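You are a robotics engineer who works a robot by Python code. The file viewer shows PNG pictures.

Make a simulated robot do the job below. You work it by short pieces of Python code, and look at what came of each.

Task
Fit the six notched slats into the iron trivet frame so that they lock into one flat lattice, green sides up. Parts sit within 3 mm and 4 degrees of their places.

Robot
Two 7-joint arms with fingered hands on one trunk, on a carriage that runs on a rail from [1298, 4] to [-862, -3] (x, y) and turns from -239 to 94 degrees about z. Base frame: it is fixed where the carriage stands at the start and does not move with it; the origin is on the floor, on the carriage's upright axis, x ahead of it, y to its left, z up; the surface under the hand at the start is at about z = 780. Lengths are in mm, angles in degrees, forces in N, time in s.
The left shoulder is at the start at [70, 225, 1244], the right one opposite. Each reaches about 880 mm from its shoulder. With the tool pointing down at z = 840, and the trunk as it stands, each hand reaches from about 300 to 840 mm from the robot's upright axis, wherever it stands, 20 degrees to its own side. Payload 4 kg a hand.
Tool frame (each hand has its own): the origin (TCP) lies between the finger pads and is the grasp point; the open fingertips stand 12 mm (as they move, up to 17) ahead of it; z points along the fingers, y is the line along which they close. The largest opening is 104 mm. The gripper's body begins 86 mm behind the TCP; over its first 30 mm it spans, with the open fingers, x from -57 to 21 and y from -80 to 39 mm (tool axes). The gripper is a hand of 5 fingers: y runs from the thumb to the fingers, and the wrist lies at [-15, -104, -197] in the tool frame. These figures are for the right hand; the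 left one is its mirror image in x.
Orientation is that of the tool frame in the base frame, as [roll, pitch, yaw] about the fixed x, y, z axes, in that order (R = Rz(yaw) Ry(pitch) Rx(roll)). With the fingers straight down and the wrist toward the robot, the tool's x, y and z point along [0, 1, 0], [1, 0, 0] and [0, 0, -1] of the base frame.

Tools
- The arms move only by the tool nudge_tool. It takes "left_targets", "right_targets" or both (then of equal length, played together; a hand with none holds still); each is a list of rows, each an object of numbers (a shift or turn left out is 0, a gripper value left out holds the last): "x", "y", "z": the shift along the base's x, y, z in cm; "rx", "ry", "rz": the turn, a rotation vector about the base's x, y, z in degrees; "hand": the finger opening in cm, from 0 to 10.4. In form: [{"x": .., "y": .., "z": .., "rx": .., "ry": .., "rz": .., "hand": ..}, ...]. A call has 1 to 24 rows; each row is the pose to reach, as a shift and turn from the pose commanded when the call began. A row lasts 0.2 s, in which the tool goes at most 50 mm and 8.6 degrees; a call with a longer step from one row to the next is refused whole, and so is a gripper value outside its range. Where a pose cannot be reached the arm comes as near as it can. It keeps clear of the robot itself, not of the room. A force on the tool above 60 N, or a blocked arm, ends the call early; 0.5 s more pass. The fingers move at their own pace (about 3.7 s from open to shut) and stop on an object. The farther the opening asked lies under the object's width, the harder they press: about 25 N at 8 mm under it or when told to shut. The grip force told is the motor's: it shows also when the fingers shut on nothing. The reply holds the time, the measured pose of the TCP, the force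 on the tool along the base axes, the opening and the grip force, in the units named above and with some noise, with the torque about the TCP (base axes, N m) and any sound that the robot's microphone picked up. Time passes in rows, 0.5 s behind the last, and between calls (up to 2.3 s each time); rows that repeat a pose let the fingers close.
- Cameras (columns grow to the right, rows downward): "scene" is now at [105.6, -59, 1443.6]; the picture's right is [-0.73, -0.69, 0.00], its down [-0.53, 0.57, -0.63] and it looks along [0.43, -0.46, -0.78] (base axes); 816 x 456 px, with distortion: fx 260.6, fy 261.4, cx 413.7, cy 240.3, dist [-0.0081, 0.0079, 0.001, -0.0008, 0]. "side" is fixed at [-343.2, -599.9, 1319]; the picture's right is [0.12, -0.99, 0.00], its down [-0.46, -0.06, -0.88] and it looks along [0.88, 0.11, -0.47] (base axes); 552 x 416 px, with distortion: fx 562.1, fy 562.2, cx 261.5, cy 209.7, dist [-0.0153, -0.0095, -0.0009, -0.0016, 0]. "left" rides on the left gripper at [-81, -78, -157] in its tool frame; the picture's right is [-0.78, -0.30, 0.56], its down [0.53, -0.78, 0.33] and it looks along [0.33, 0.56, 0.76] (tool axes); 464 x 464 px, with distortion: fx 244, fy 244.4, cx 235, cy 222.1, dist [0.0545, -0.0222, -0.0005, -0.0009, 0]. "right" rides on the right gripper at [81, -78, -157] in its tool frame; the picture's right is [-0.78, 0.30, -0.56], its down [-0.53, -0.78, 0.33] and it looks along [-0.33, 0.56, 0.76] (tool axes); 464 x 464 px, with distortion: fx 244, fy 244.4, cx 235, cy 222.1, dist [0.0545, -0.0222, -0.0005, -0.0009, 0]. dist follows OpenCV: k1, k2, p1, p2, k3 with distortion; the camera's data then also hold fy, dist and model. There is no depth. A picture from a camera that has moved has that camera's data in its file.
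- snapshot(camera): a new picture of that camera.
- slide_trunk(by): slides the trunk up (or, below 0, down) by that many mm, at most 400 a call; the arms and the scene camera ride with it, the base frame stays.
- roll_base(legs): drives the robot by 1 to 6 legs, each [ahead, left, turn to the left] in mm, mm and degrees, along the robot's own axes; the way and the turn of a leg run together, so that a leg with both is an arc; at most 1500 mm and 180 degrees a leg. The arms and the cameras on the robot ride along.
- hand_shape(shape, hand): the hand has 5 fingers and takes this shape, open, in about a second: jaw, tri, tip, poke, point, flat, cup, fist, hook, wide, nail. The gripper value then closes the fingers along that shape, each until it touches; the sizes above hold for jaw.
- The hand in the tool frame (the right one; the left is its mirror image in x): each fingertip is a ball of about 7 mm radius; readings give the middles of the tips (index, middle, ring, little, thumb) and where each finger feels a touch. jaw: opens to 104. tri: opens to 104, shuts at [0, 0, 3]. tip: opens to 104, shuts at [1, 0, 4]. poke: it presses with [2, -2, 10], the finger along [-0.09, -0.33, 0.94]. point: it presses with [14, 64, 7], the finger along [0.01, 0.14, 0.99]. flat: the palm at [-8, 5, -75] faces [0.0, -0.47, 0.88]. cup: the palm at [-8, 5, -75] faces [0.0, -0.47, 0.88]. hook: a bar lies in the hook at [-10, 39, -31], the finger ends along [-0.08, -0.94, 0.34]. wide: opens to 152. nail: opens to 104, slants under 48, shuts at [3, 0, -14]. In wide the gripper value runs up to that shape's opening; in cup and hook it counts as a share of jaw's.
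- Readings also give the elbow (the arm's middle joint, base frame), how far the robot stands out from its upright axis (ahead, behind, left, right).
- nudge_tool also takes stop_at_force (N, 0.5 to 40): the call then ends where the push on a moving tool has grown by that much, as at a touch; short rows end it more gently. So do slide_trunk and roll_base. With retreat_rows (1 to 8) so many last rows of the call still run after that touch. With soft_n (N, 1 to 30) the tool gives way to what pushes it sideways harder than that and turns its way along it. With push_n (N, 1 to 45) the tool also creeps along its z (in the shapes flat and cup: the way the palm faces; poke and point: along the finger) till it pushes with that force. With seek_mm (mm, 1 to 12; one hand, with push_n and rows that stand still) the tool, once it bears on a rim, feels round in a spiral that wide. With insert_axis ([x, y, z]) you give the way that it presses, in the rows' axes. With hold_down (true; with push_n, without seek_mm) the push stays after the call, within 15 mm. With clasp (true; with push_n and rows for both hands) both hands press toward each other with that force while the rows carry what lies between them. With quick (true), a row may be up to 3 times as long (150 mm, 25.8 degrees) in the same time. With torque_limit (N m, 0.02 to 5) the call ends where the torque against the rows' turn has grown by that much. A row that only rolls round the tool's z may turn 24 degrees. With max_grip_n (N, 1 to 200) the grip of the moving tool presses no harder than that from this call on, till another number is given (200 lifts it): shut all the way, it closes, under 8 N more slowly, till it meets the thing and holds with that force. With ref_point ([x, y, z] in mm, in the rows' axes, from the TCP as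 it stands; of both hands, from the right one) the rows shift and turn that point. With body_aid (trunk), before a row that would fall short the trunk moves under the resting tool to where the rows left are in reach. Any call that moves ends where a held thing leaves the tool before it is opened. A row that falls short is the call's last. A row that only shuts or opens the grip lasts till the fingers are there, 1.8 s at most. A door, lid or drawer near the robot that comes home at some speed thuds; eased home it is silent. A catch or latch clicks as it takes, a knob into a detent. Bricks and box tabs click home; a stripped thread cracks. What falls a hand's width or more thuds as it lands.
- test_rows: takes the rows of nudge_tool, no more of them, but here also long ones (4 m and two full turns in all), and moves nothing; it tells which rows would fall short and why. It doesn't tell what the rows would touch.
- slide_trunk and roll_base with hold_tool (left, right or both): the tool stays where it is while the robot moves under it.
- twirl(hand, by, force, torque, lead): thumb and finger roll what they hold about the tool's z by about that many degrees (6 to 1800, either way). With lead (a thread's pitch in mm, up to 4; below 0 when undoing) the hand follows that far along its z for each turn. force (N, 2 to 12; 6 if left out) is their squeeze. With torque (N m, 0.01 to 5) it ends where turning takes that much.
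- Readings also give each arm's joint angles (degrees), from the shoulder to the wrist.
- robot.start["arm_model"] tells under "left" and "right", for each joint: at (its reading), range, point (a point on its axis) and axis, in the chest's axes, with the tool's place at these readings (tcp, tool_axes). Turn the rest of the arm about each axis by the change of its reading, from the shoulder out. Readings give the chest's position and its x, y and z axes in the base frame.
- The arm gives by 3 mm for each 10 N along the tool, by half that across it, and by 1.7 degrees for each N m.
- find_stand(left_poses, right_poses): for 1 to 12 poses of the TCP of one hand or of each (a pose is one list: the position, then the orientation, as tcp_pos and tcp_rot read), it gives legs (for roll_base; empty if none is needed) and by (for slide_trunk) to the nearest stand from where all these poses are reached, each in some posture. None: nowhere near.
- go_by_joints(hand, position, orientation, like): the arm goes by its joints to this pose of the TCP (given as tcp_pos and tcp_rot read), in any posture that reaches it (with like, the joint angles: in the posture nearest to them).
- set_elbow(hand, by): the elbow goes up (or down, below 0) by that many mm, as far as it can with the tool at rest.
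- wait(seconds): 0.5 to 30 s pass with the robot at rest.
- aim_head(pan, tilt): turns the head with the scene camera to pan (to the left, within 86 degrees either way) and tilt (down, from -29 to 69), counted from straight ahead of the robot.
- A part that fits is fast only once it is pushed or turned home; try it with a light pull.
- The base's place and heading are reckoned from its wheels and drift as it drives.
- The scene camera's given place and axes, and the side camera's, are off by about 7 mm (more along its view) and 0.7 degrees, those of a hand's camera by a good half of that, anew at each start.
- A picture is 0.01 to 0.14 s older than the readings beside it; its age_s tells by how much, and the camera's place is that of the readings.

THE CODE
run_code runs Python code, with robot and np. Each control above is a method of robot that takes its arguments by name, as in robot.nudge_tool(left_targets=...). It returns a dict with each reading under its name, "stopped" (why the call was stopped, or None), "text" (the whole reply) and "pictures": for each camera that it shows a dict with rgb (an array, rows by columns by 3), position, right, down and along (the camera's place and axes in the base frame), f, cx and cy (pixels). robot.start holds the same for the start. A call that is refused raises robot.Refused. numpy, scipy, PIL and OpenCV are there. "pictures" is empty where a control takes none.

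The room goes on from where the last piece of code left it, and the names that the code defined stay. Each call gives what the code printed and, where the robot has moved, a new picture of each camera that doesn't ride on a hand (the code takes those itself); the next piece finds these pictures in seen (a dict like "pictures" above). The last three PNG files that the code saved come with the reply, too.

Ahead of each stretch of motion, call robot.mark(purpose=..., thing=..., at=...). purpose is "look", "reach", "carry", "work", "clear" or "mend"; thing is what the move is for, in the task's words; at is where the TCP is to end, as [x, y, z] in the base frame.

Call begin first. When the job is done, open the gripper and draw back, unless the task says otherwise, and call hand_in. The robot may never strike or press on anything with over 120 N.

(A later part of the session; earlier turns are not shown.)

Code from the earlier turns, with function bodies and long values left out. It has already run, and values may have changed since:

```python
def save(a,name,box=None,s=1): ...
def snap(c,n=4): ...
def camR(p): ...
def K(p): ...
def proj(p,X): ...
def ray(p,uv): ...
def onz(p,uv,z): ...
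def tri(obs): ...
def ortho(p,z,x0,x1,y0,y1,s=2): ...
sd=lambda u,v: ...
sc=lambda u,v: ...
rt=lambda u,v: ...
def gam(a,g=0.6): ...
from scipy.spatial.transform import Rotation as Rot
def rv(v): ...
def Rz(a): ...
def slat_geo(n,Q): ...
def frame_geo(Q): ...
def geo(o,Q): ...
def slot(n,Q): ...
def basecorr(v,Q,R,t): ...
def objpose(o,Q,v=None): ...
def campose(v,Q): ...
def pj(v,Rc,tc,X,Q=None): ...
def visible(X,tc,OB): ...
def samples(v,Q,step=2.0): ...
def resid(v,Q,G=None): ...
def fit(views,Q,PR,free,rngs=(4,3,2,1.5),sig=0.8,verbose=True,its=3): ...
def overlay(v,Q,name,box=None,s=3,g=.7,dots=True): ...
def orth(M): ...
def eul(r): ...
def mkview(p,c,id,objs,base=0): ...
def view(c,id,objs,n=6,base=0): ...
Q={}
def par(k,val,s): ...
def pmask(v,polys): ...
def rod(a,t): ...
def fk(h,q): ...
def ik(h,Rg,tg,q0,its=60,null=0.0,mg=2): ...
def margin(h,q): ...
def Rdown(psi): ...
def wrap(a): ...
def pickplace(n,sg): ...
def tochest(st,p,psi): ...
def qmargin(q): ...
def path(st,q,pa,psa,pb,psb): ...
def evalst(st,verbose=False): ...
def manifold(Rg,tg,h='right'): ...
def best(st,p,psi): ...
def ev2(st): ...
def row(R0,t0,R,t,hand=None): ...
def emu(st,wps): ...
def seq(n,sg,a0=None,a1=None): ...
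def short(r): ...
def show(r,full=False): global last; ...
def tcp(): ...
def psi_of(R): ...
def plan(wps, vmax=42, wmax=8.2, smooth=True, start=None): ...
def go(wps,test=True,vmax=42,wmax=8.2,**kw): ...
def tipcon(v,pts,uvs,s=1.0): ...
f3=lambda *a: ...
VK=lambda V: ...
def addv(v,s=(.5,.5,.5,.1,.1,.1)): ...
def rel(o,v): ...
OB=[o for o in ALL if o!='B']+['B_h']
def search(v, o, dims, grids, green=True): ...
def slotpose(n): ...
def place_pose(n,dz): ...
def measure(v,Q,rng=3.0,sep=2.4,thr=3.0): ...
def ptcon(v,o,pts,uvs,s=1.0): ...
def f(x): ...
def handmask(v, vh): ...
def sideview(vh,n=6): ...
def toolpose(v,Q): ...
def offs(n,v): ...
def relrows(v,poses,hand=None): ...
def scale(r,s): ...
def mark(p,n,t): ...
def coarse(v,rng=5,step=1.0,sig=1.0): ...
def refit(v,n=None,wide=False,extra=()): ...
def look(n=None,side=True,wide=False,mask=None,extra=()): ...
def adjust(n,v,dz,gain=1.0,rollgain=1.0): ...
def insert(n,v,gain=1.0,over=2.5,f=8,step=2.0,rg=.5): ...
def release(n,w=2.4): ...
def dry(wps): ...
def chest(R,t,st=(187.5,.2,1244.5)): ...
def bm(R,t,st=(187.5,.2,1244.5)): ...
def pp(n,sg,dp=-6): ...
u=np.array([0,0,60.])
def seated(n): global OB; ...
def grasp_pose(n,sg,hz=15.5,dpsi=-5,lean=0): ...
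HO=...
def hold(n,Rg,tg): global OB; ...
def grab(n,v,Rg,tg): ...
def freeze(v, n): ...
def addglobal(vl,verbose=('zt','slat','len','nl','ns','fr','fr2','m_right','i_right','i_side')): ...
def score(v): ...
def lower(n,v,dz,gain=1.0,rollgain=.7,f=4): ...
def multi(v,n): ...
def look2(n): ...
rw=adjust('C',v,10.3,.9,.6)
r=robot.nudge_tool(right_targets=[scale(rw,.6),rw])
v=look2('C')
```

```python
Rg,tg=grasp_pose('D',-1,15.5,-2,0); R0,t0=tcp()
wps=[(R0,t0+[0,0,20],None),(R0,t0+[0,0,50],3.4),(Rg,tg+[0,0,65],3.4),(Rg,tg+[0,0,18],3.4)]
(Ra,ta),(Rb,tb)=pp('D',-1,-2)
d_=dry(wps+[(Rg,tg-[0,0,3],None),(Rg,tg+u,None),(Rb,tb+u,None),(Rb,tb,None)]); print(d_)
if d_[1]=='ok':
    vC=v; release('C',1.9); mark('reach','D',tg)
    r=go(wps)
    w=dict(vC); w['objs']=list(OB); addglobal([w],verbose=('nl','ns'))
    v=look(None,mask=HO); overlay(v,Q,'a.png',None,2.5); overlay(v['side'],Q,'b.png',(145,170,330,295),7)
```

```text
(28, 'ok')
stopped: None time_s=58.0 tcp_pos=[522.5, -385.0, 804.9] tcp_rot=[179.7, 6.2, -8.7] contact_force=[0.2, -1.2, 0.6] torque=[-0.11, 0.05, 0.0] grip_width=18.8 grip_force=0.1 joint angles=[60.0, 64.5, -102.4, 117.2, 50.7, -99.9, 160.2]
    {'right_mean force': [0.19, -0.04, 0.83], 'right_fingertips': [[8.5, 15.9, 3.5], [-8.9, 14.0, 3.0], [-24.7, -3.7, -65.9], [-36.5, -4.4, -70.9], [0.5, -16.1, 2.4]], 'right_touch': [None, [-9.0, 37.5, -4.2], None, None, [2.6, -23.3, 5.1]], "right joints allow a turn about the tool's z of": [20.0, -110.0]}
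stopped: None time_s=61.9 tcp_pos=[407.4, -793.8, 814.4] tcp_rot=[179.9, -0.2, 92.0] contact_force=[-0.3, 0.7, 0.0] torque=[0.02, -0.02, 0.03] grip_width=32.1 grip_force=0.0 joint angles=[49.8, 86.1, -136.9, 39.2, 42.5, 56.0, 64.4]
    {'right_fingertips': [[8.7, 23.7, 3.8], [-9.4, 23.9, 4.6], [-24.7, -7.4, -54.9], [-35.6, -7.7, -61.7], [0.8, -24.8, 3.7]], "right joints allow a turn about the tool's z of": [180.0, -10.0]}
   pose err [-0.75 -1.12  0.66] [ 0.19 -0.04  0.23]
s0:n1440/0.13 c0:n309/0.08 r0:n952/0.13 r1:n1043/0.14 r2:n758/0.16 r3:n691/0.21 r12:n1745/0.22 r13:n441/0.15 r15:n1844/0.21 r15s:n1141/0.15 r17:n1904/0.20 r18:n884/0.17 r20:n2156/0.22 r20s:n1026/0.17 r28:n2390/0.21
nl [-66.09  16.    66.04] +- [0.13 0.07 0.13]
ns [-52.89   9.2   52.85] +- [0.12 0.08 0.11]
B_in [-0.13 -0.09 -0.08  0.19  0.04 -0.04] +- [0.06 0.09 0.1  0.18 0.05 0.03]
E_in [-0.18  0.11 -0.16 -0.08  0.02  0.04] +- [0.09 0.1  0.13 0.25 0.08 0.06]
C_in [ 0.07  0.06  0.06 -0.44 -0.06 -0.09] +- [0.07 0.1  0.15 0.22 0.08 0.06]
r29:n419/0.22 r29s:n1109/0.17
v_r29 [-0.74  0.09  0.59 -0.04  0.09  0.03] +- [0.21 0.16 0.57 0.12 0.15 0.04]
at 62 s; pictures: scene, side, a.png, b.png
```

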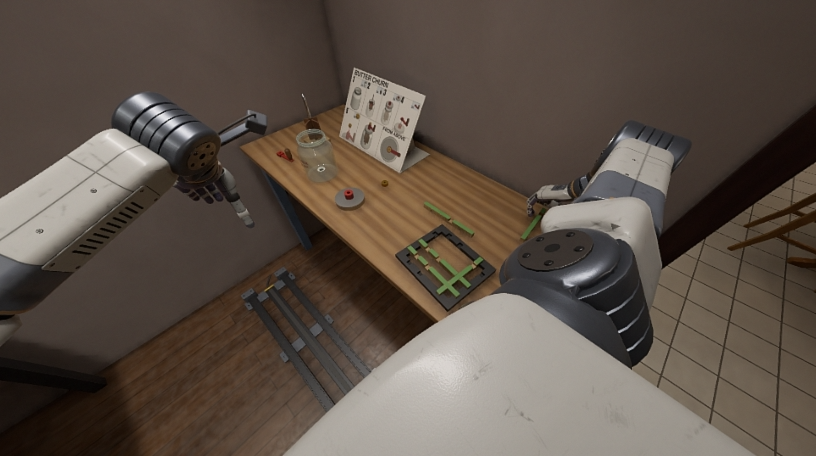

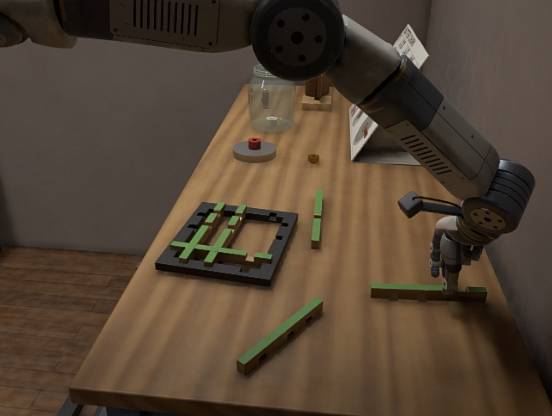

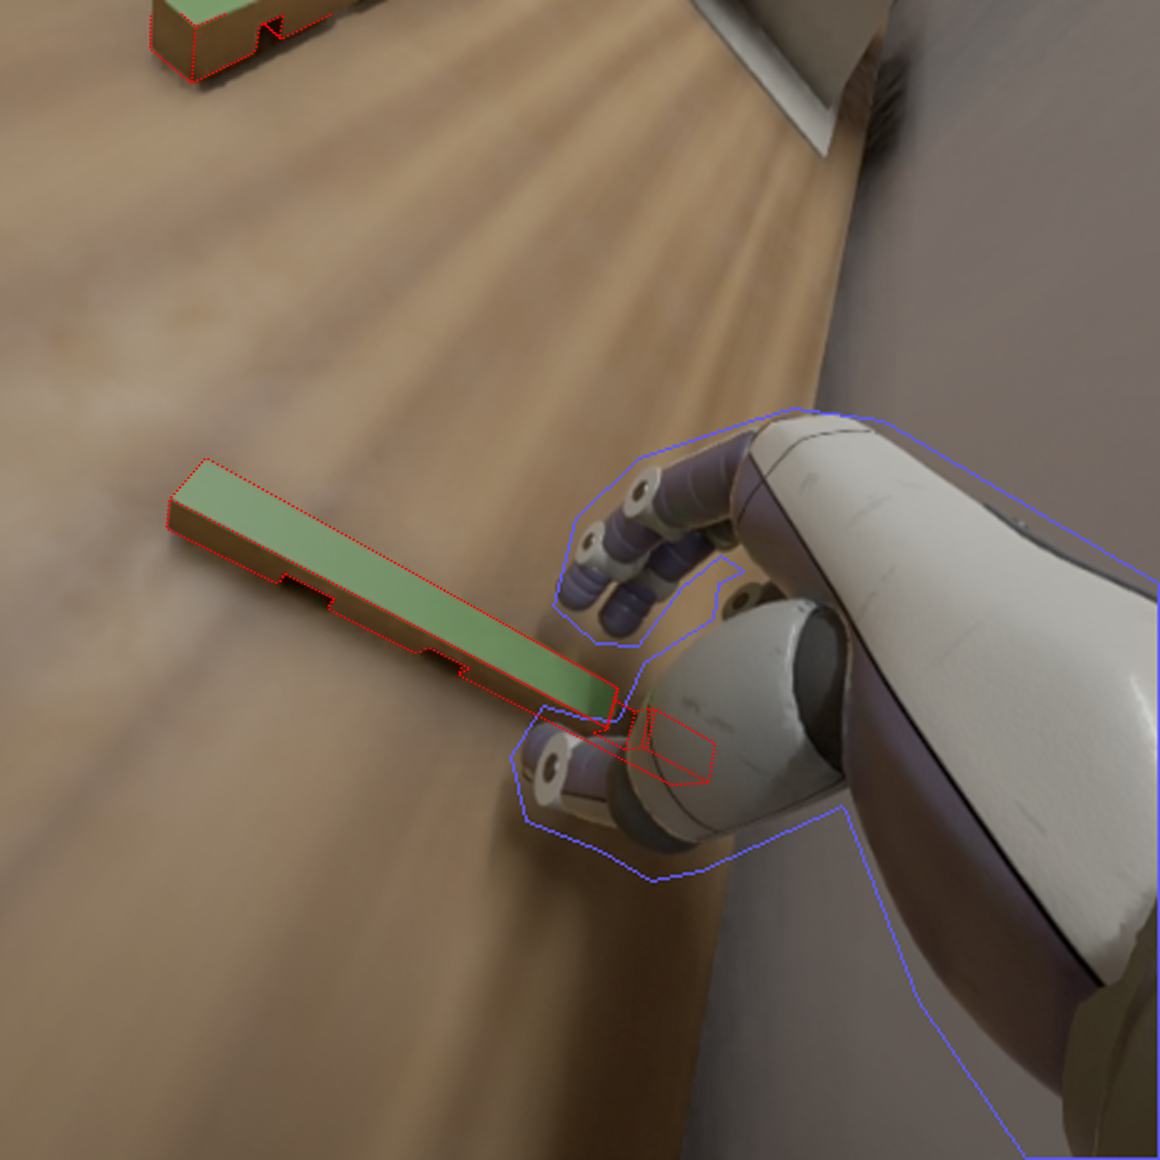

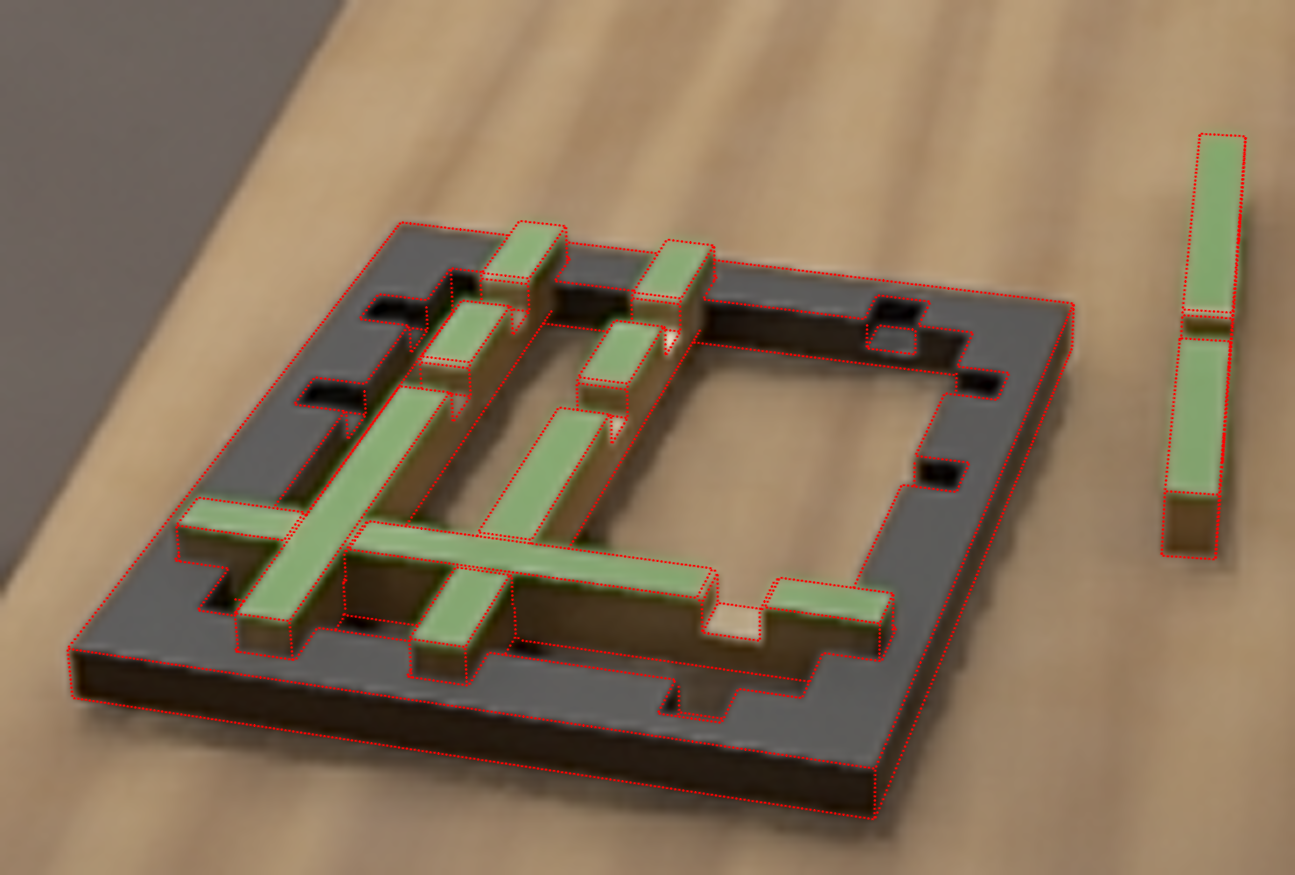

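```python
Rg,tg=grasp_pose('D',-1,16,-2,0)
grab('D',v,Rg,tg)
v=look2('D'); overlay(v,Q,'a.png',(30,120,380,380),3)
Ro,to=objpose('D_h',Q,v); print(to,Rot.from_matrix(Ro).as_euler('xyz',degrees=True))
```

```text
every row is in reach
right fingertips at the last pose, as now bent (base frame): [[434.0, -785.0, 789.0], [435.0, -803.0, 789.0], [404.0, -819.0, 847.0], [403.0, -830.0, 854.0], [386.0, -795.0, 788.
stopped: None time_s=64.3 tcp_pos=[409.7, -794.2, 794.0] tcp_rot=[179.9, -0.2, 91.4] contact_force=[-0.4, 0.5, 0.5] torque=[0.01, 0.02, 0.0] grip_width=10.4 grip_force=12.5 joint angles=[36.9, 82.3, -128.5, 35.0, 47.6, 57.2, 63.9]
    {'right_fingertips': [[8.6, 10.7, 3.8], [-9.4, 11.6, 4.3], [-24.6, -7.3, -61.2], [-36.1, -6.7, -66.8], [0.2, -13.2, 2.7]], 'right_touch': [[7.6, 5.9, 3.8], [-10.3, 7.9, 3.6], None, None, [-0.4, -8.0, 3.4]], "right joints allow a turn about the tool's z of": [40.0, -10.0]}
r30:n328/0.11 r30s:n1060/0.16
v_r30 [-1.38  3.86  2.52 -0.04  0.15  0.16] +- [2.15 1.43 1.6  0.2  0.2  0.22]
D_h [22.08 -1.04 14.23  1.55 -0.69 -0.28] +- [0.18 0.36 0.71 0.36 0.39 0.21]
slat-slot: along,across,up [-343.16  144.72   -8.05] roll,pitch,yaw [ 1.78  0.56 10.99] ends [-341.51  127.61   -7.45] [-344.81  161.83   -8.66]
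   true tool [ 407.93 -790.45  796.19]
[ 406.22 -768.35  782.06] [ 1.82  0.39 93.87]
at 64 s; pictures: scene, side, a.png
```

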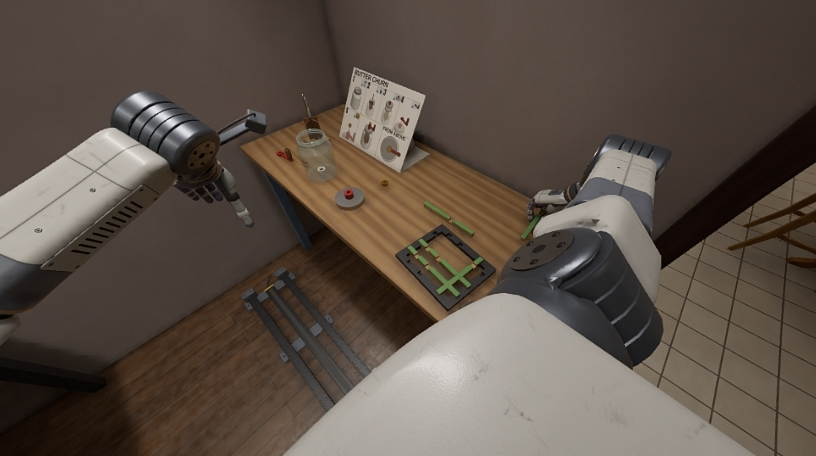

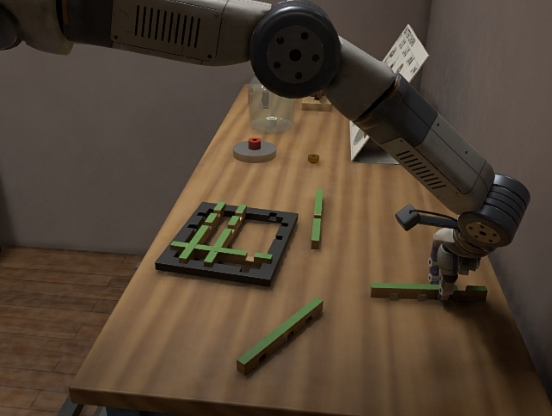

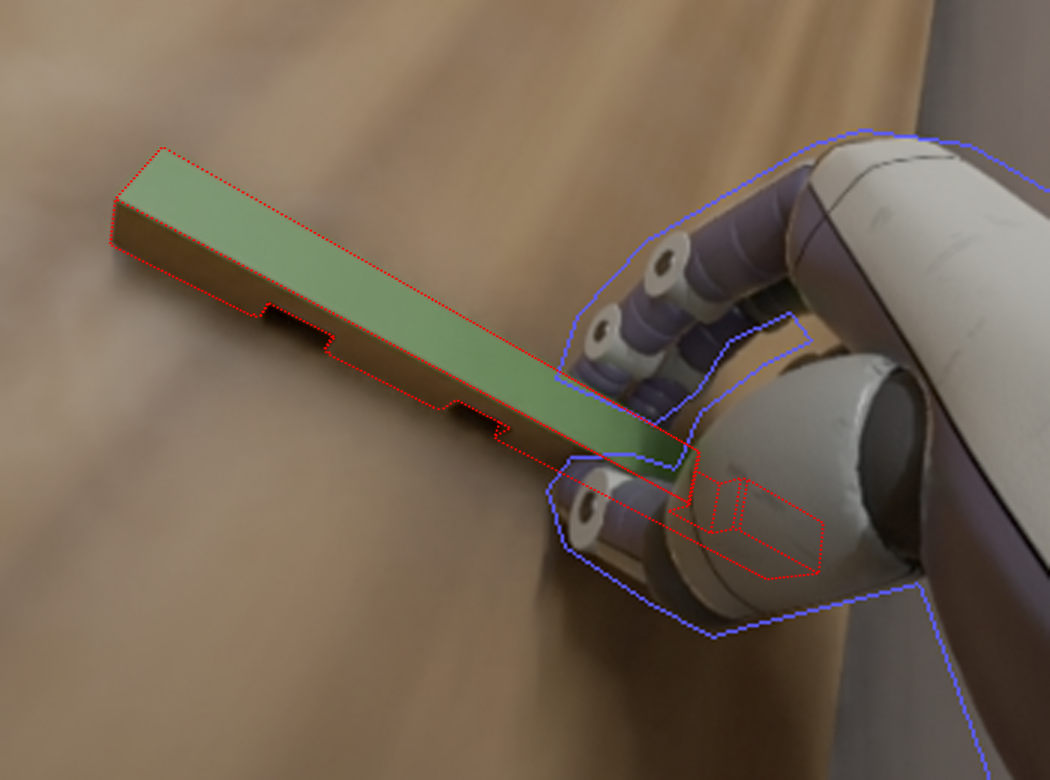

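```python
Q['v_'+v['id']][:]=0
R0,t0=tcp(); Rp,tp=place_pose('D',28); print(tp,psi_of(Rp)); mark('carry','D',place_pose('D',0)[1])
wps=[(R0,t0+[0,5,55],None),(Rp,tp+[-5,-10,26],None),(Rp,tp,None)]
d_=dry(wps+[(Rp,tp-[0,0,33],None)]); print(d_)
if d_[1]=='ok':
    r=go(wps)
    v=look2('D'); overlay(v,Q,'a.png',None,3); overlay(v['side'],Q,'b.png',(145,170,330,295),7)
```

```text
[ 589.37 -467.84  832.1 ] -9.413217204849673
(13, 'ok')
stopped: None time_s=67.3 tcp_pos=[588.7, -464.4, 829.9] tcp_rot=[178.1, -0.4, 80.5] contact_force=[0.0, 0.5, -0.3] torque=[0.01, -0.02, -0.04] grip_width=10.3 grip_force=12.0 joint angles=[36.8, 92.7, -82.5, 114.5, 12.1, -28.2, 86.9]
    {'right_fingertips': [[8.6, 10.7, 3.8], [-9.4, 11.6, 4.3], [-25.3, -3.9, -67.3], [-37.1, -7.1, -70.5], [0.2, -13.2, 2.7]], 'right_touch': [[8.8, 6.5, 4.2], [-9.5, 6.8, 3.4], None, None, [-0.4, -8.0, 3.2]], "right joints allow a turn about the tool's z of": [140.0, -10.0]}
   pose err [-0.87  2.66 -2.85] [-0.34 -0.35 -0.04]
r31:n2163/0.22 r31s:n929/0.17
v_r31 [ 0.96 -0.73  0.55 -0.17  0.07 -0.11] +- [0.07 0.04 0.08 0.04 0.08 0.03]
D_h [21.94 -1.08 13.31  0.84 -0.7   0.08] +- [0.13 0.17 0.28 0.29 0.27 0.16]
slat-slot: along,across,up [ 1.68  0.08 26.44] roll,pitch,yaw [-1.06  0.5  -0.51] ends [ 1.68  0.89 27.21] [ 1.67 -0.72 25.67]
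   true tool [ 589.47 -465.91  829.79]
at 67 s; pictures: scene, side, a.png, b.png
```

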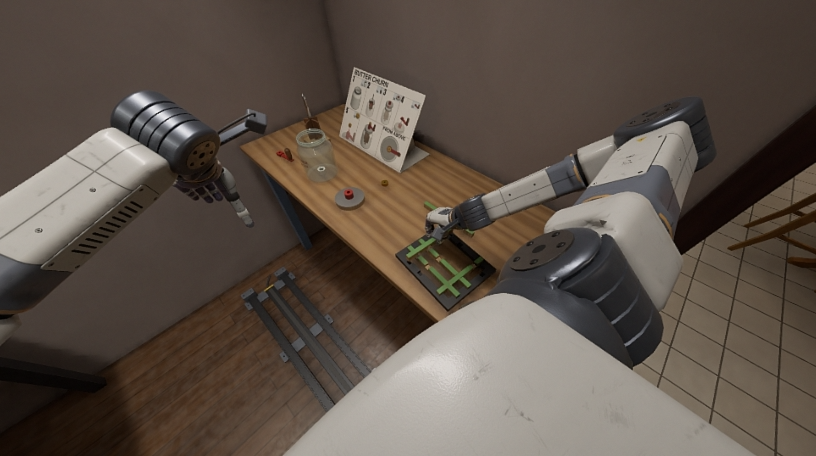

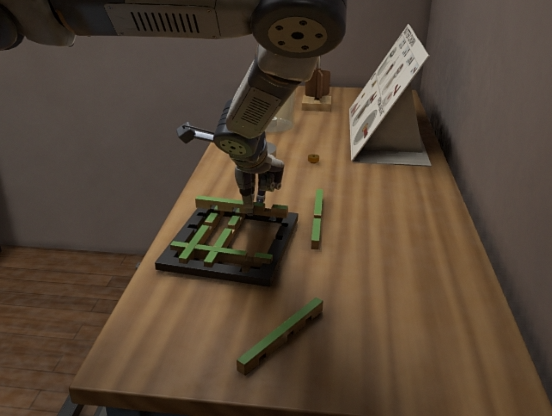

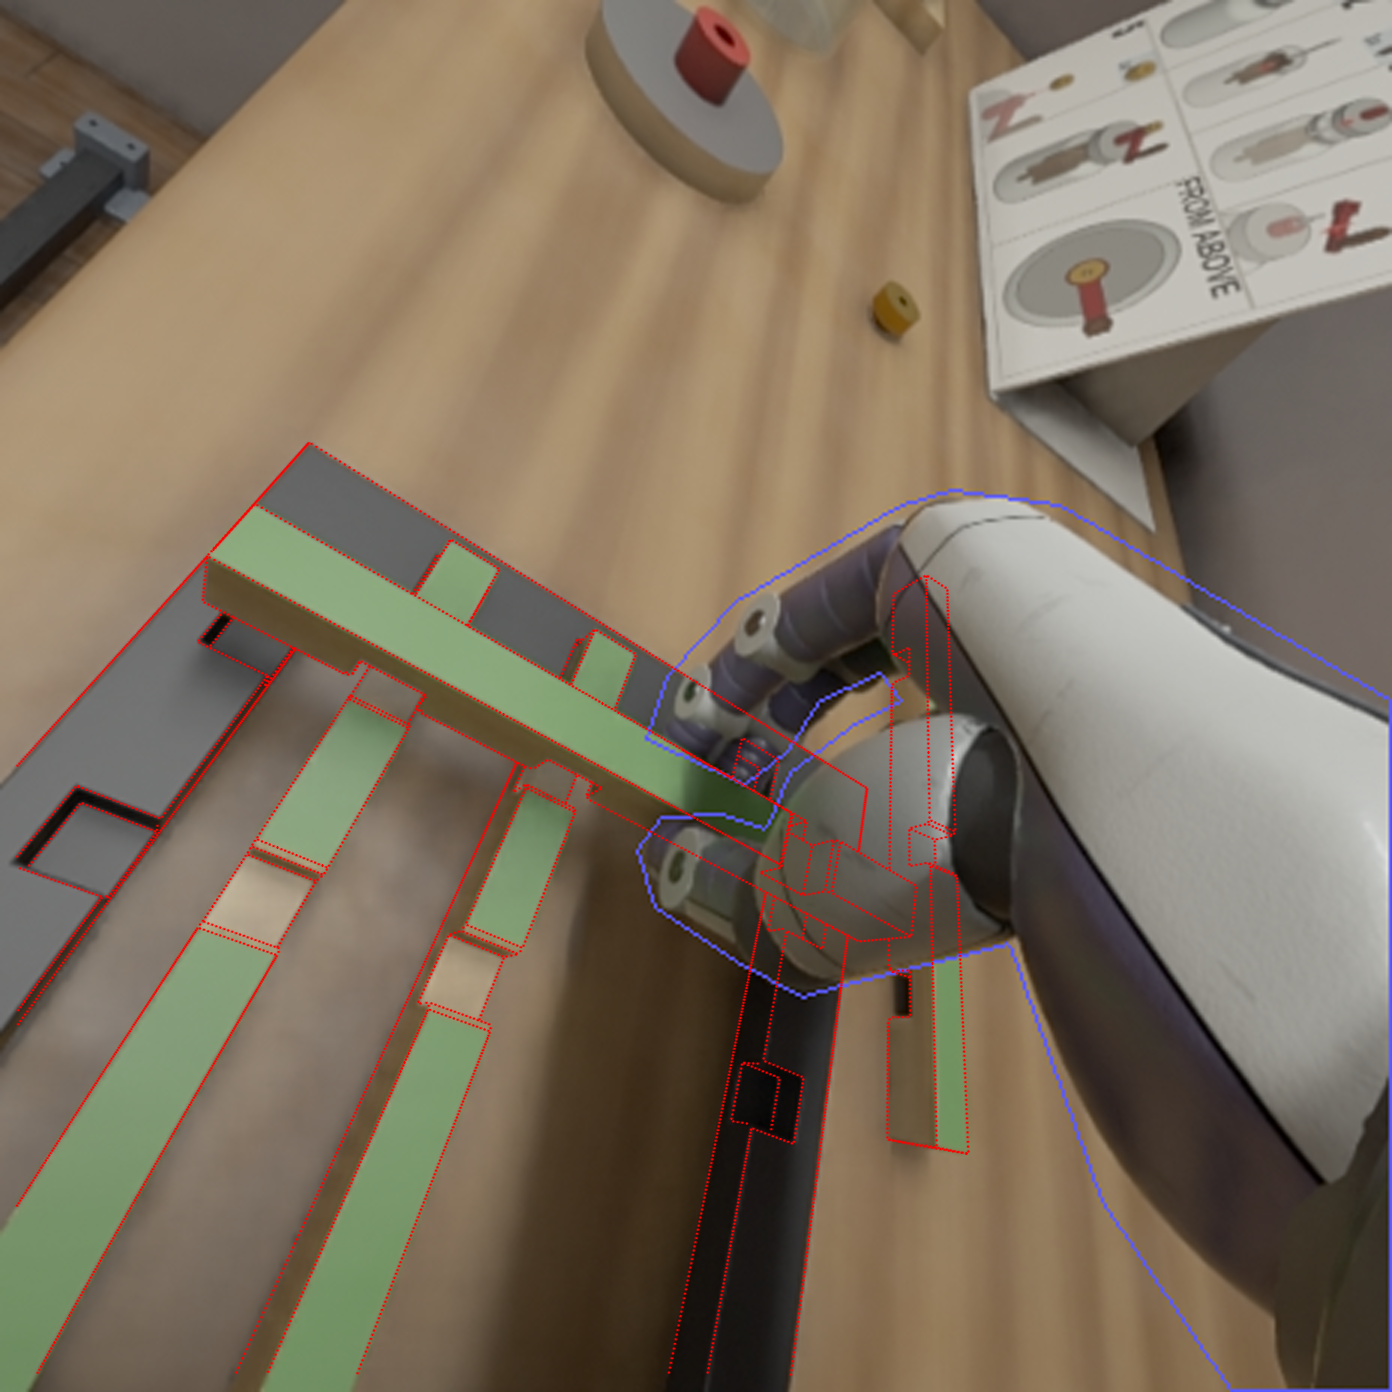

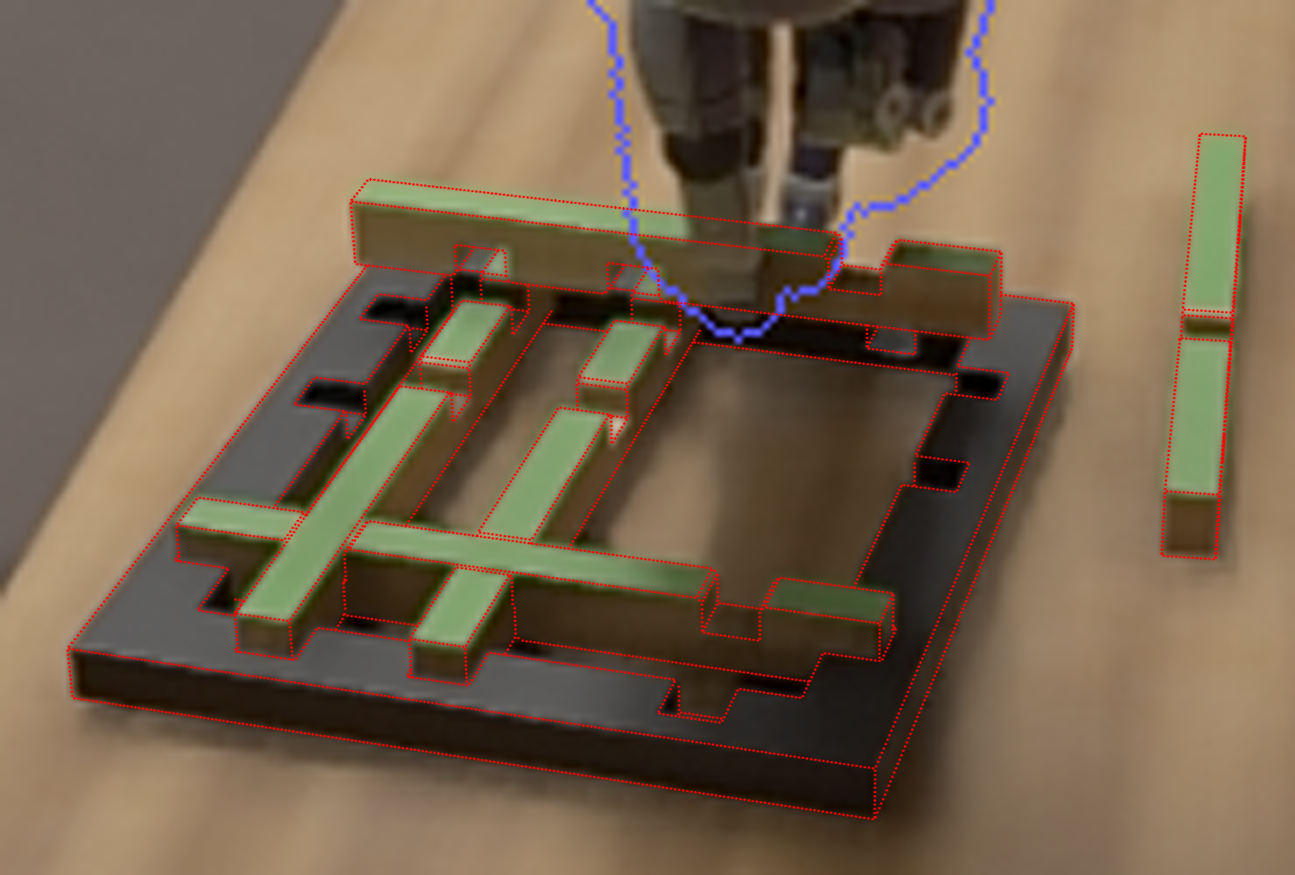

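```python
lower('D',v,11.5,f=5); v=look2('D')
```

```text
slat-slot: along,across,up [ 1.68  0.08 26.44] roll,pitch,yaw [-1.06  0.5  -0.51] ends [ 1.68  0.89 27.21] [ 1.67 -0.72 25.67]
slat-slot: along,across,up [ 1.68  0.08 26.44] roll,pitch,yaw [-1.06  0.5  -0.51] ends [ 1.68  0.89 27.21] [ 1.67 -0.72 25.67]
  cmd {'x': 0.023, 'y': -0.183, 'z': -0.019, 'rx': 0.586, 'ry': 0.673, 'rz': 0.512}
stopped: None time_s=68.7 tcp_pos=[590.0, -468.2, 815.7] tcp_rot=[178.7, -1.0, 81.2] contact_force=[0.0, 0.5, -0.3] torque=[-0.03, 0.0, 0.03] grip_width=10.3 grip_force=11.8 joint angles=[36.1, 91.1, -82.7, 111.5, 12.5, -25.9, 86.2]
    {'right_fingertips': [[8.6, 10.7, 3.8], [-9.4, 11.6, 4.3], [-25.3, -3.9, -67.3], [-37.1, -7.1, -70.5], [0.2, -13.2, 2.7]], 'right_touch': [[7.5, 5.9, 3.7], [-10.1, 7.4, 4.1], None, None, [0.6, -7.6, 3.0]], "right joints allow a turn about the tool's z of": [140.0, -10.0]}
r32:n2356/0.24 r32s:n874/0.16
v_r32 [ 1.34  0.6   0.13 -0.12  0.18 -0.08] +- [0.06 0.03 0.07 0.03 0.07 0.02]
D_h [22.02 -1.46 12.88  1.2  -0.02 -0.51] +- [0.12 0.18 0.33 0.3  0.33 0.18]
slat-slot: along,across,up [-1.77 -0.85 13.29] roll,pitch,yaw [ 0.2  -0.84  0.58] ends [-1.75 -1.76 11.97] [-1.78  0.05 14.61]
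   true tool [ 590.73 -469.77  815.97]
at 69 s; pictures: scene, side
```

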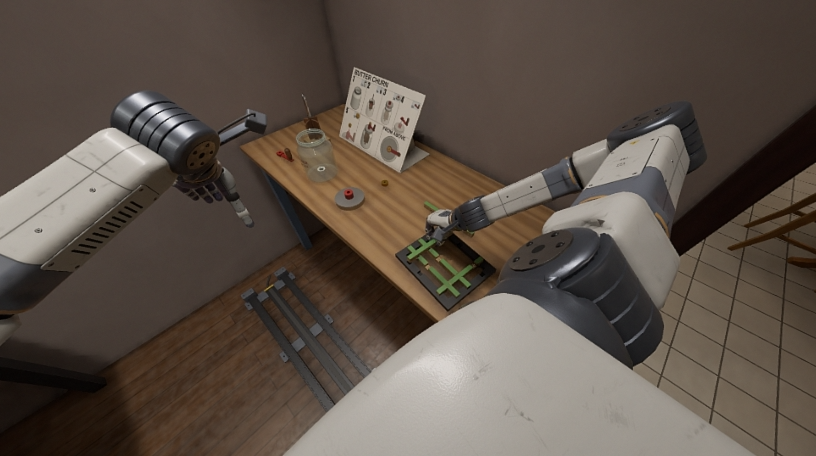

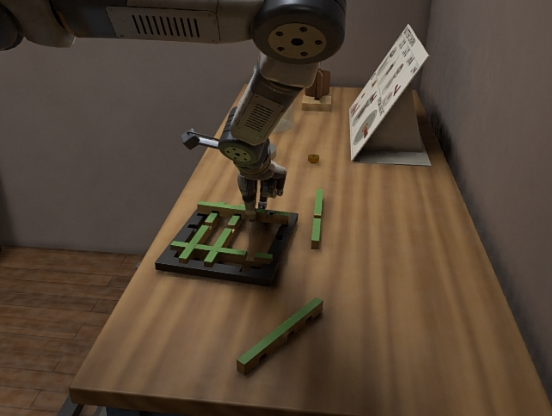

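```python
rw=adjust('D',v,10.5,.7,.5)
r=robot.nudge_tool(right_targets=[scale(rw,.7),rw]); show(r)
v=look2('D')
```

```text
slat-slot: along,across,up [-1.77 -0.85 13.29] roll,pitch,yaw [ 0.2  -0.84  0.58] ends [-1.75 -1.76 11.97] [-1.78  0.05 14.61]
  cmd {'x': -0.06, 'y': 0.145, 'z': -0.256, 'rx': -0.597, 'ry': -0.027, 'rz': -0.406}
stopped: None time_s=69.3 tcp_pos=[590.2, -468.2, 813.9] tcp_rot=[178.7, -0.2, 81.1] contact_force=[0.4, -0.1, -0.2] torque=[-0.03, -0.01, 0.0] grip_width=10.6 grip_force=12.3 joint angles=[35.9, 90.7, -82.8, 111.6, 11.4, -27.0, 86.9]
    {'right_fingertips': [[8.6, 10.7, 3.8], [-9.4, 11.6, 4.3], [-25.3, -3.9, -67.3], [-37.1, -7.1, -70.5], [0.4, -13.2, 2.5]], 'right_touch': [[8.2, 5.8, 3.8], [-10.6, 7.5, 4.0], None, None, [0.3, -8.8, 3.3]], "right joints allow a turn about the tool's z of": [140.0, -10.0]}
r33:n2328/0.25 r33s:n843/0.17
v_r33 [ 0.38 -1.39  0.38  0.02  0.11 -0.14] +- [0.06 0.03 0.07 0.03 0.07 0.02]
D_h [21.81 -1.6  12.73  1.77 -0.35 -0.59] +- [0.13 0.2  0.38 0.35 0.37 0.2 ]
slat-slot: along,across,up [-1.53 -0.56 10.72] roll,pitch,yaw [0.73 0.13 0.59] ends [-1.52 -1.49 10.91] [-1.53  0.37 10.52]
   true tool [ 590.62 -469.16  813.51]
at 69 s; pictures: scene, side
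```

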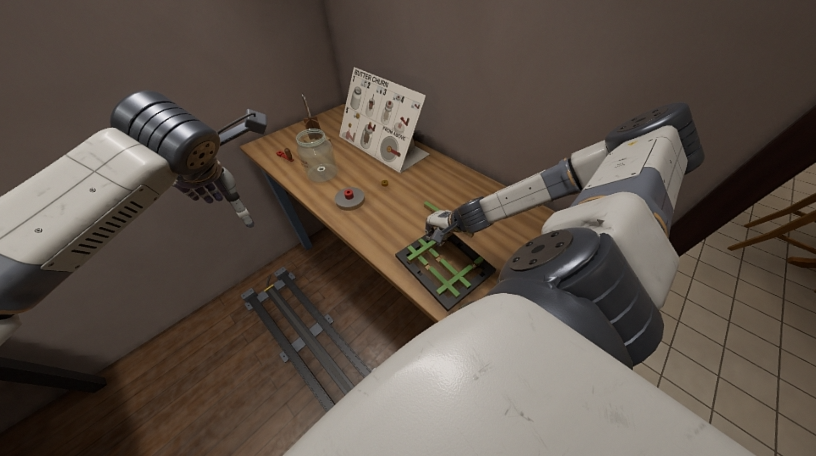

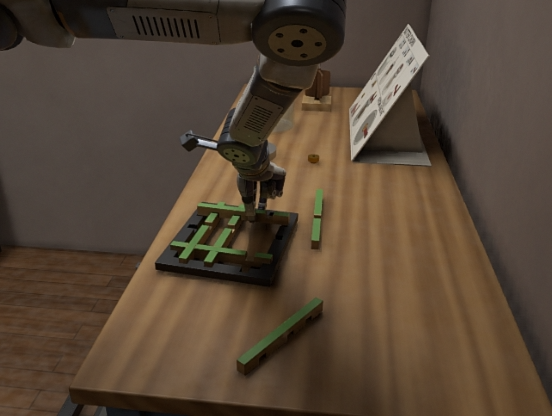

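```python
insert('D',v,gain=1.0,rg=.3,over=3,f=9); v=look2('D'); overlay(v,Q,'a.png',(0,100,350,464),3.5); overlay(v['side'],Q,'b.png',(145,170,330,295),8,dots=False)
```

```text
slat-slot: along,across,up [-1.53 -0.56 10.72] roll,pitch,yaw [0.73 0.13 0.59] ends [-1.52 -1.49 10.91] [-1.53  0.37 10.52]
stopped: None time_s=71.2 tcp_pos=[589.7, -466.5, 802.6] tcp_rot=[178.4, -0.2, 80.3] contact_force=[0.4, 0.8, 4.7] torque=[0.01, -0.05, -0.03] grip_width=10.7 grip_force=12.0 joint angles=[35.1, 89.1, -83.4, 110.6, 7.8, -27.9, 90.6]
    {'right_fingertips': [[8.6, 10.7, 3.8], [-9.4, 11.6, 4.3], [-25.3, -3.9, -67.3], [-37.1, -7.1, -70.5], [0.4, -13.2, 2.5]], 'right_touch': [[8.4, 5.6, 4.0], [-9.5, 6.9, 2.9], None, None, [0.4, -8.2, 2.7]], "right joints allow a turn about the tool's z of": [140.0, -20.0]}
r34:n2381/0.27 r34s:n862/0.17
v_r34 [ 0.41 -0.31 -0.06  0.1   0.12 -0.2 ] +- [0.05 0.02 0.06 0.03 0.06 0.02]
D_h [21.8  -1.64 12.3   1.48 -0.29 -0.6 ] +- [0.13 0.2  0.39 0.32 0.37 0.2 ]
slat-slot: along,across,up [ 0.31  0.35 -0.27] roll,pitch,yaw [ 0.29  0.06 -0.14] ends [ 0.31  0.57 -0.19] [ 0.31  0.13 -0.36]
   true tool [ 589.69 -467.19  802.08]
at 71 s; pictures: scene, side, a.png, b.png
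```

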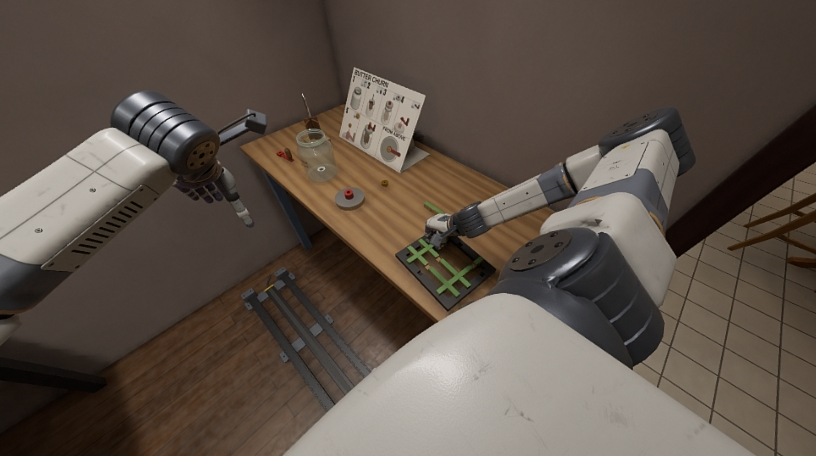

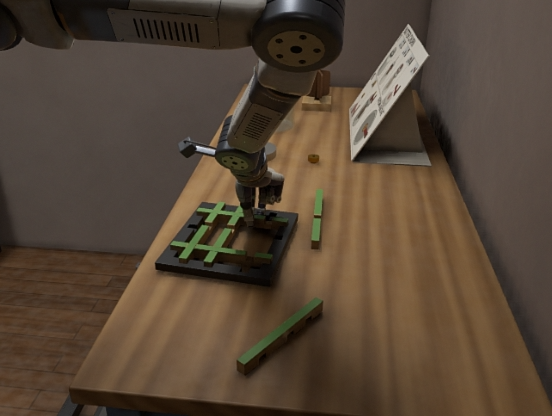

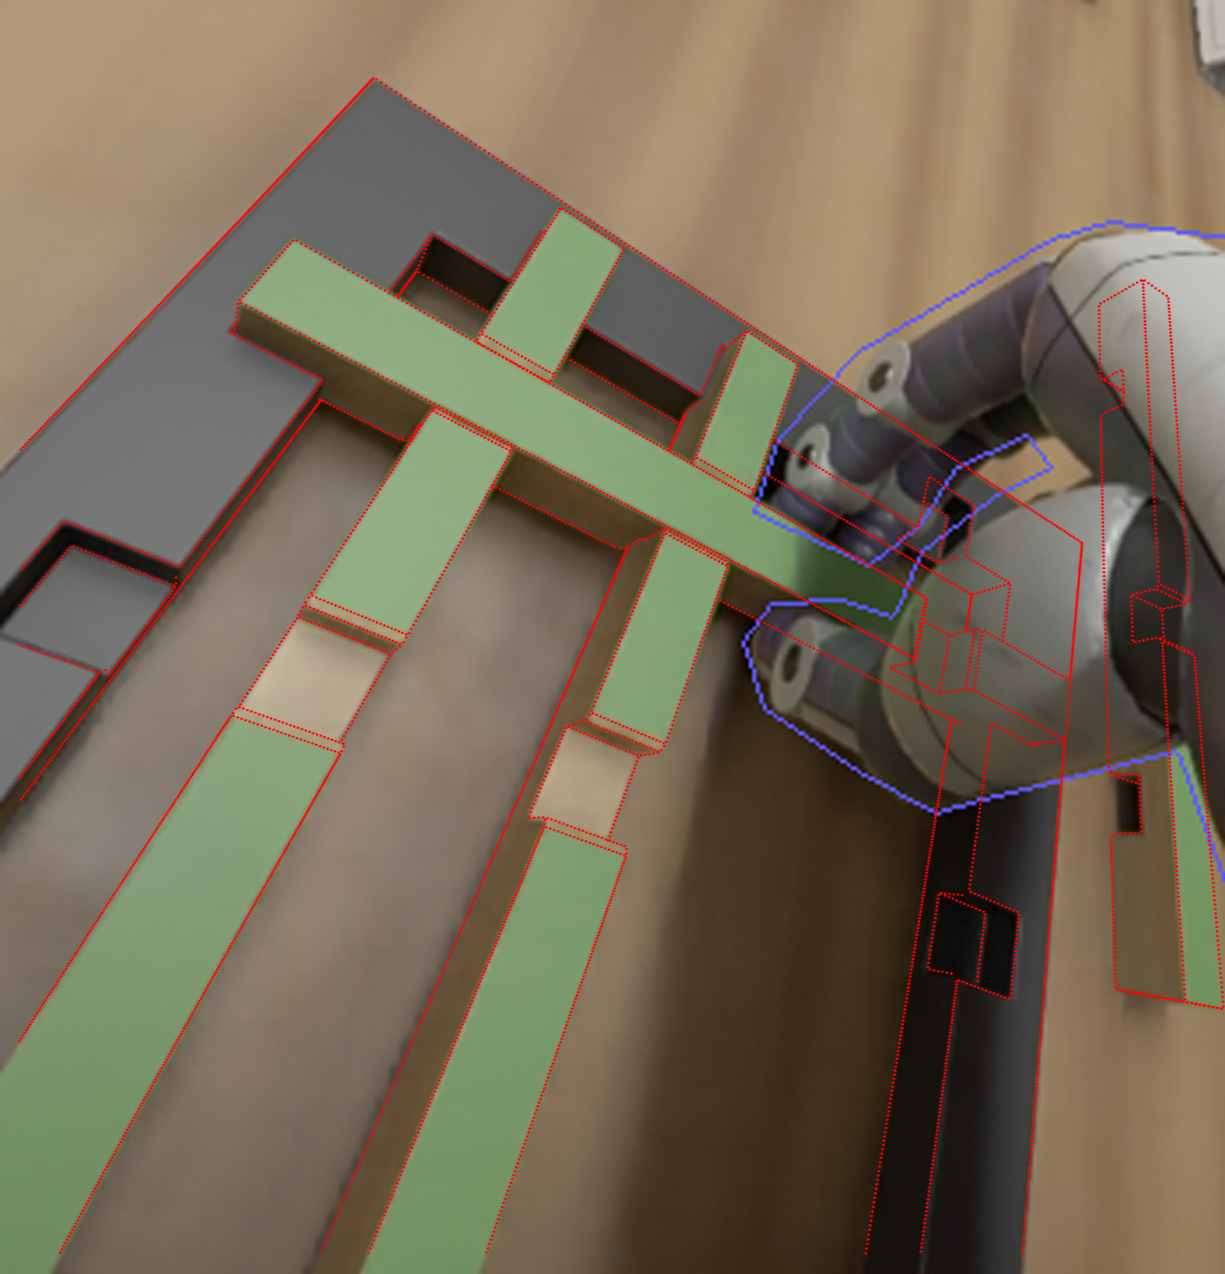

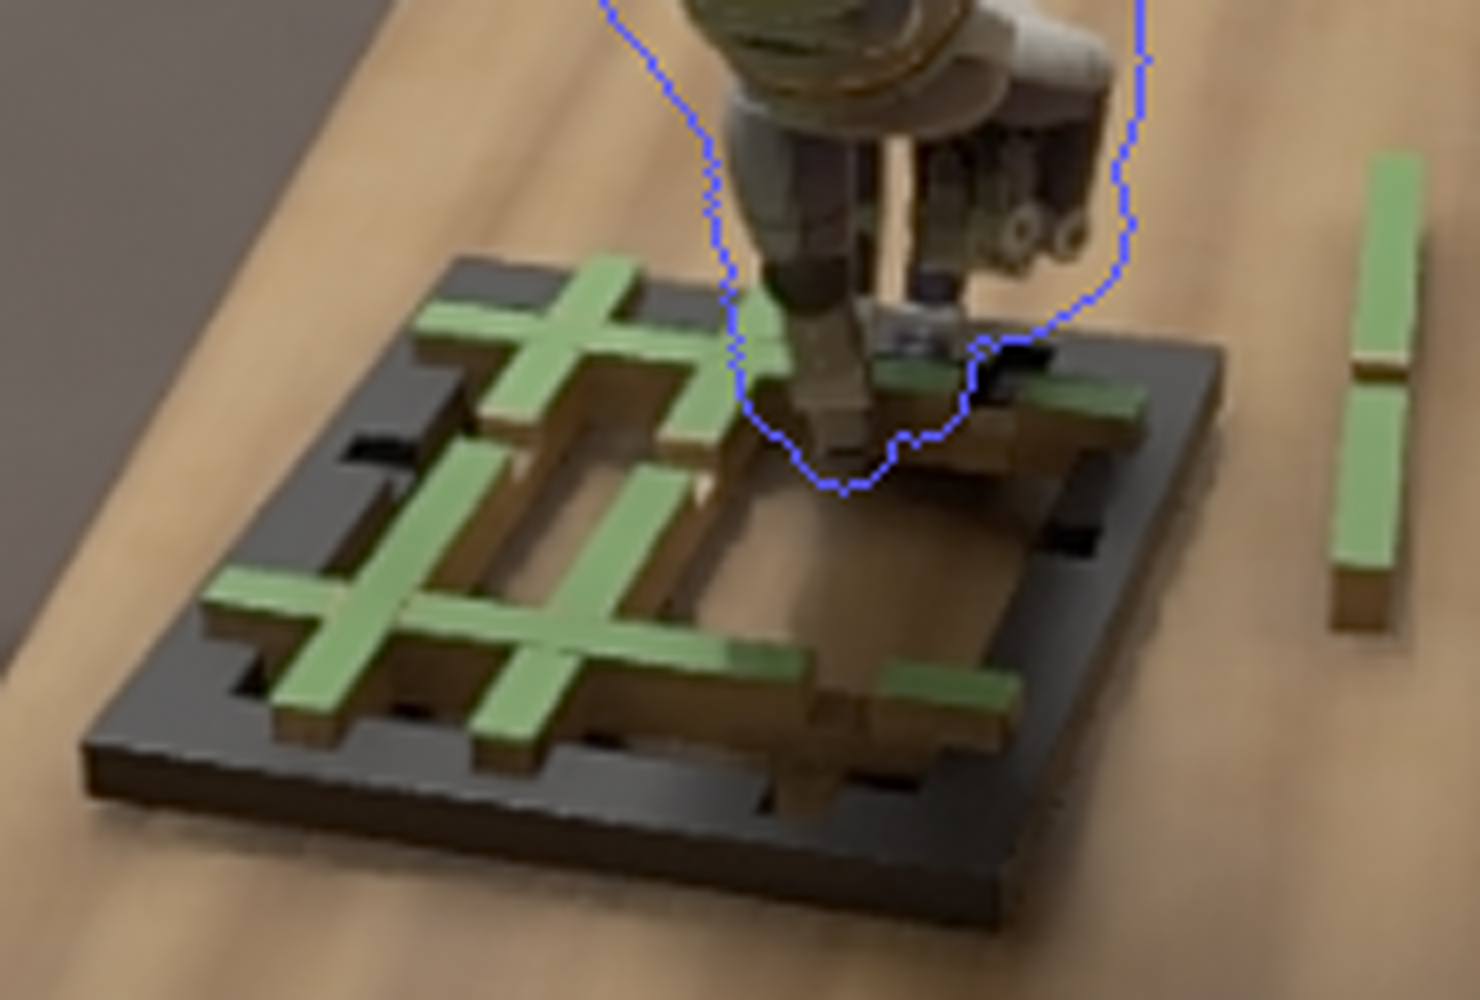

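```python
Rg,tg=grasp_pose('A',1,16,-2,0); R0,t0=tcp()
wps=[(R0,t0+[0,0,20],None),(R0,t0+[0,0,50],3.0),(Rg,tg+[0,0,60],3.0),(Rg,tg+[0,0,19],3.0)]
(Ra,ta),(Rb,tb)=pp('A',1,-2)
d_=dry(wps+[(Rg,tg-[0,0,3],None),(Rg,tg+u,None),(Rdown(0),(ta+tb)/2+u,None),(Rb,tb+u,None),(Rb,tb,None)]); print(d_)
if d_[1]=='ok':
    vD=v; release('D',1.9); mark('reach','A',tg)
    r=go(wps)
    w=dict(vD); w['objs']=list(OB); addglobal([w],verbose=('nl','ns'))
    v=look(None,mask=HO); overlay(v,Q,'a.png',None,2.5); overlay(v['side'],Q,'b.png',(145,170,360,295),7)
```

```text
(37, 'ok')
stopped: None time_s=72.9 tcp_pos=[589.4, -466.3, 802.5] tcp_rot=[178.6, -0.2, 80.3] contact_force=[-2.2, 0.0, -0.5] torque=[-0.03, -0.02, -0.05] grip_width=18.7 grip_force=0.2 joint angles=[35.0, 89.1, -83.3, 110.7, 7.9, -28.0, 90.5]
    {'right_mean force': [-0.31, -0.07, 0.7], 'right_fingertips': [[9.4, 15.7, 3.4], [-9.1, 14.5, 2.8], [-25.4, -4.5, -63.1], [-37.1, -5.7, -68.6], [-1.5, -17.1, 2.8]], 'right_touch': [None, [-9.3, 28.4, 2.9], None, None, None], "right joints allow a turn about the tool's z of": [140.0, -20.0]}
stopped: None time_s=76.2 tcp_pos=[651.1, -589.4, 813.2] tcp_rot=[180.0, -0.3, -2.0] contact_force=[-0.1, 0.4, 0.7] torque=[-0.02, 0.04, -0.01] grip_width=30.3 grip_force=0.1 joint angles=[44.3, 70.5, -71.4, 84.5, 41.1, -78.7, 119.0]
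    {'right_fingertips': [[8.9, 21.9, 3.9], [-8.9, 22.0, 4.2], [-25.3, -6.5, -54.6], [-36.6, -8.4, -62.3], [0.1, -22.9, 3.6]], "right joints allow a turn about the tool's z of": [100.0, -70.0]}
   pose err [ 2.09  1.42 -3.38] [-0.15 -0.33  0.  ]
s0:n1445/0.14 c0:n309/0.08 r0:n950/0.14 r1:n1044/0.13 r2:n760/0.15 r3:n693/0.22 r12:n1749/0.22 r13:n441/0.15 r15:n1841/0.21 r15s:n1144/0.15 r17:n1904/0.20 r18:n884/0.17 r20:n2160/0.22 r20s:n1029/0.17 r28:n2396/0.23 r34:n2365/0.24
nl [-66.13  15.91  65.99] +- [0.13 0.06 0.13]
ns [-52.92   9.17  52.85] +- [0.12 0.08 0.11]
B_in [-0.05 -0.12 -0.11  0.06  0.04 -0.03] +- [0.05 0.08 0.1  0.14 0.05 0.03]
E_in [-0.2   0.11 -0.16 -0.11  0.03  0.05] +- [0.09 0.1  0.13 0.25 0.08 0.06]
C_in [ 0.07  0.01 -0.03 -0.37 -0.1  -0.02] +- [0.05 0.08 0.12 0.19 0.07 0.04]
D_in [ 0.18  0.27 -0.08 -0.06 -0.   -0.01] +- [0.12 0.12 0.18 0.27 0.09 0.07]
r35:n963/0.22 r35s:n900/0.18
v_r35 [-0.84 -0.74  0.77  0.32  0.07 -0.06] +- [0.1  0.09 0.18 0.14 0.06 0.04]
at 76 s; pictures: scene, side, a.png, b.png
```

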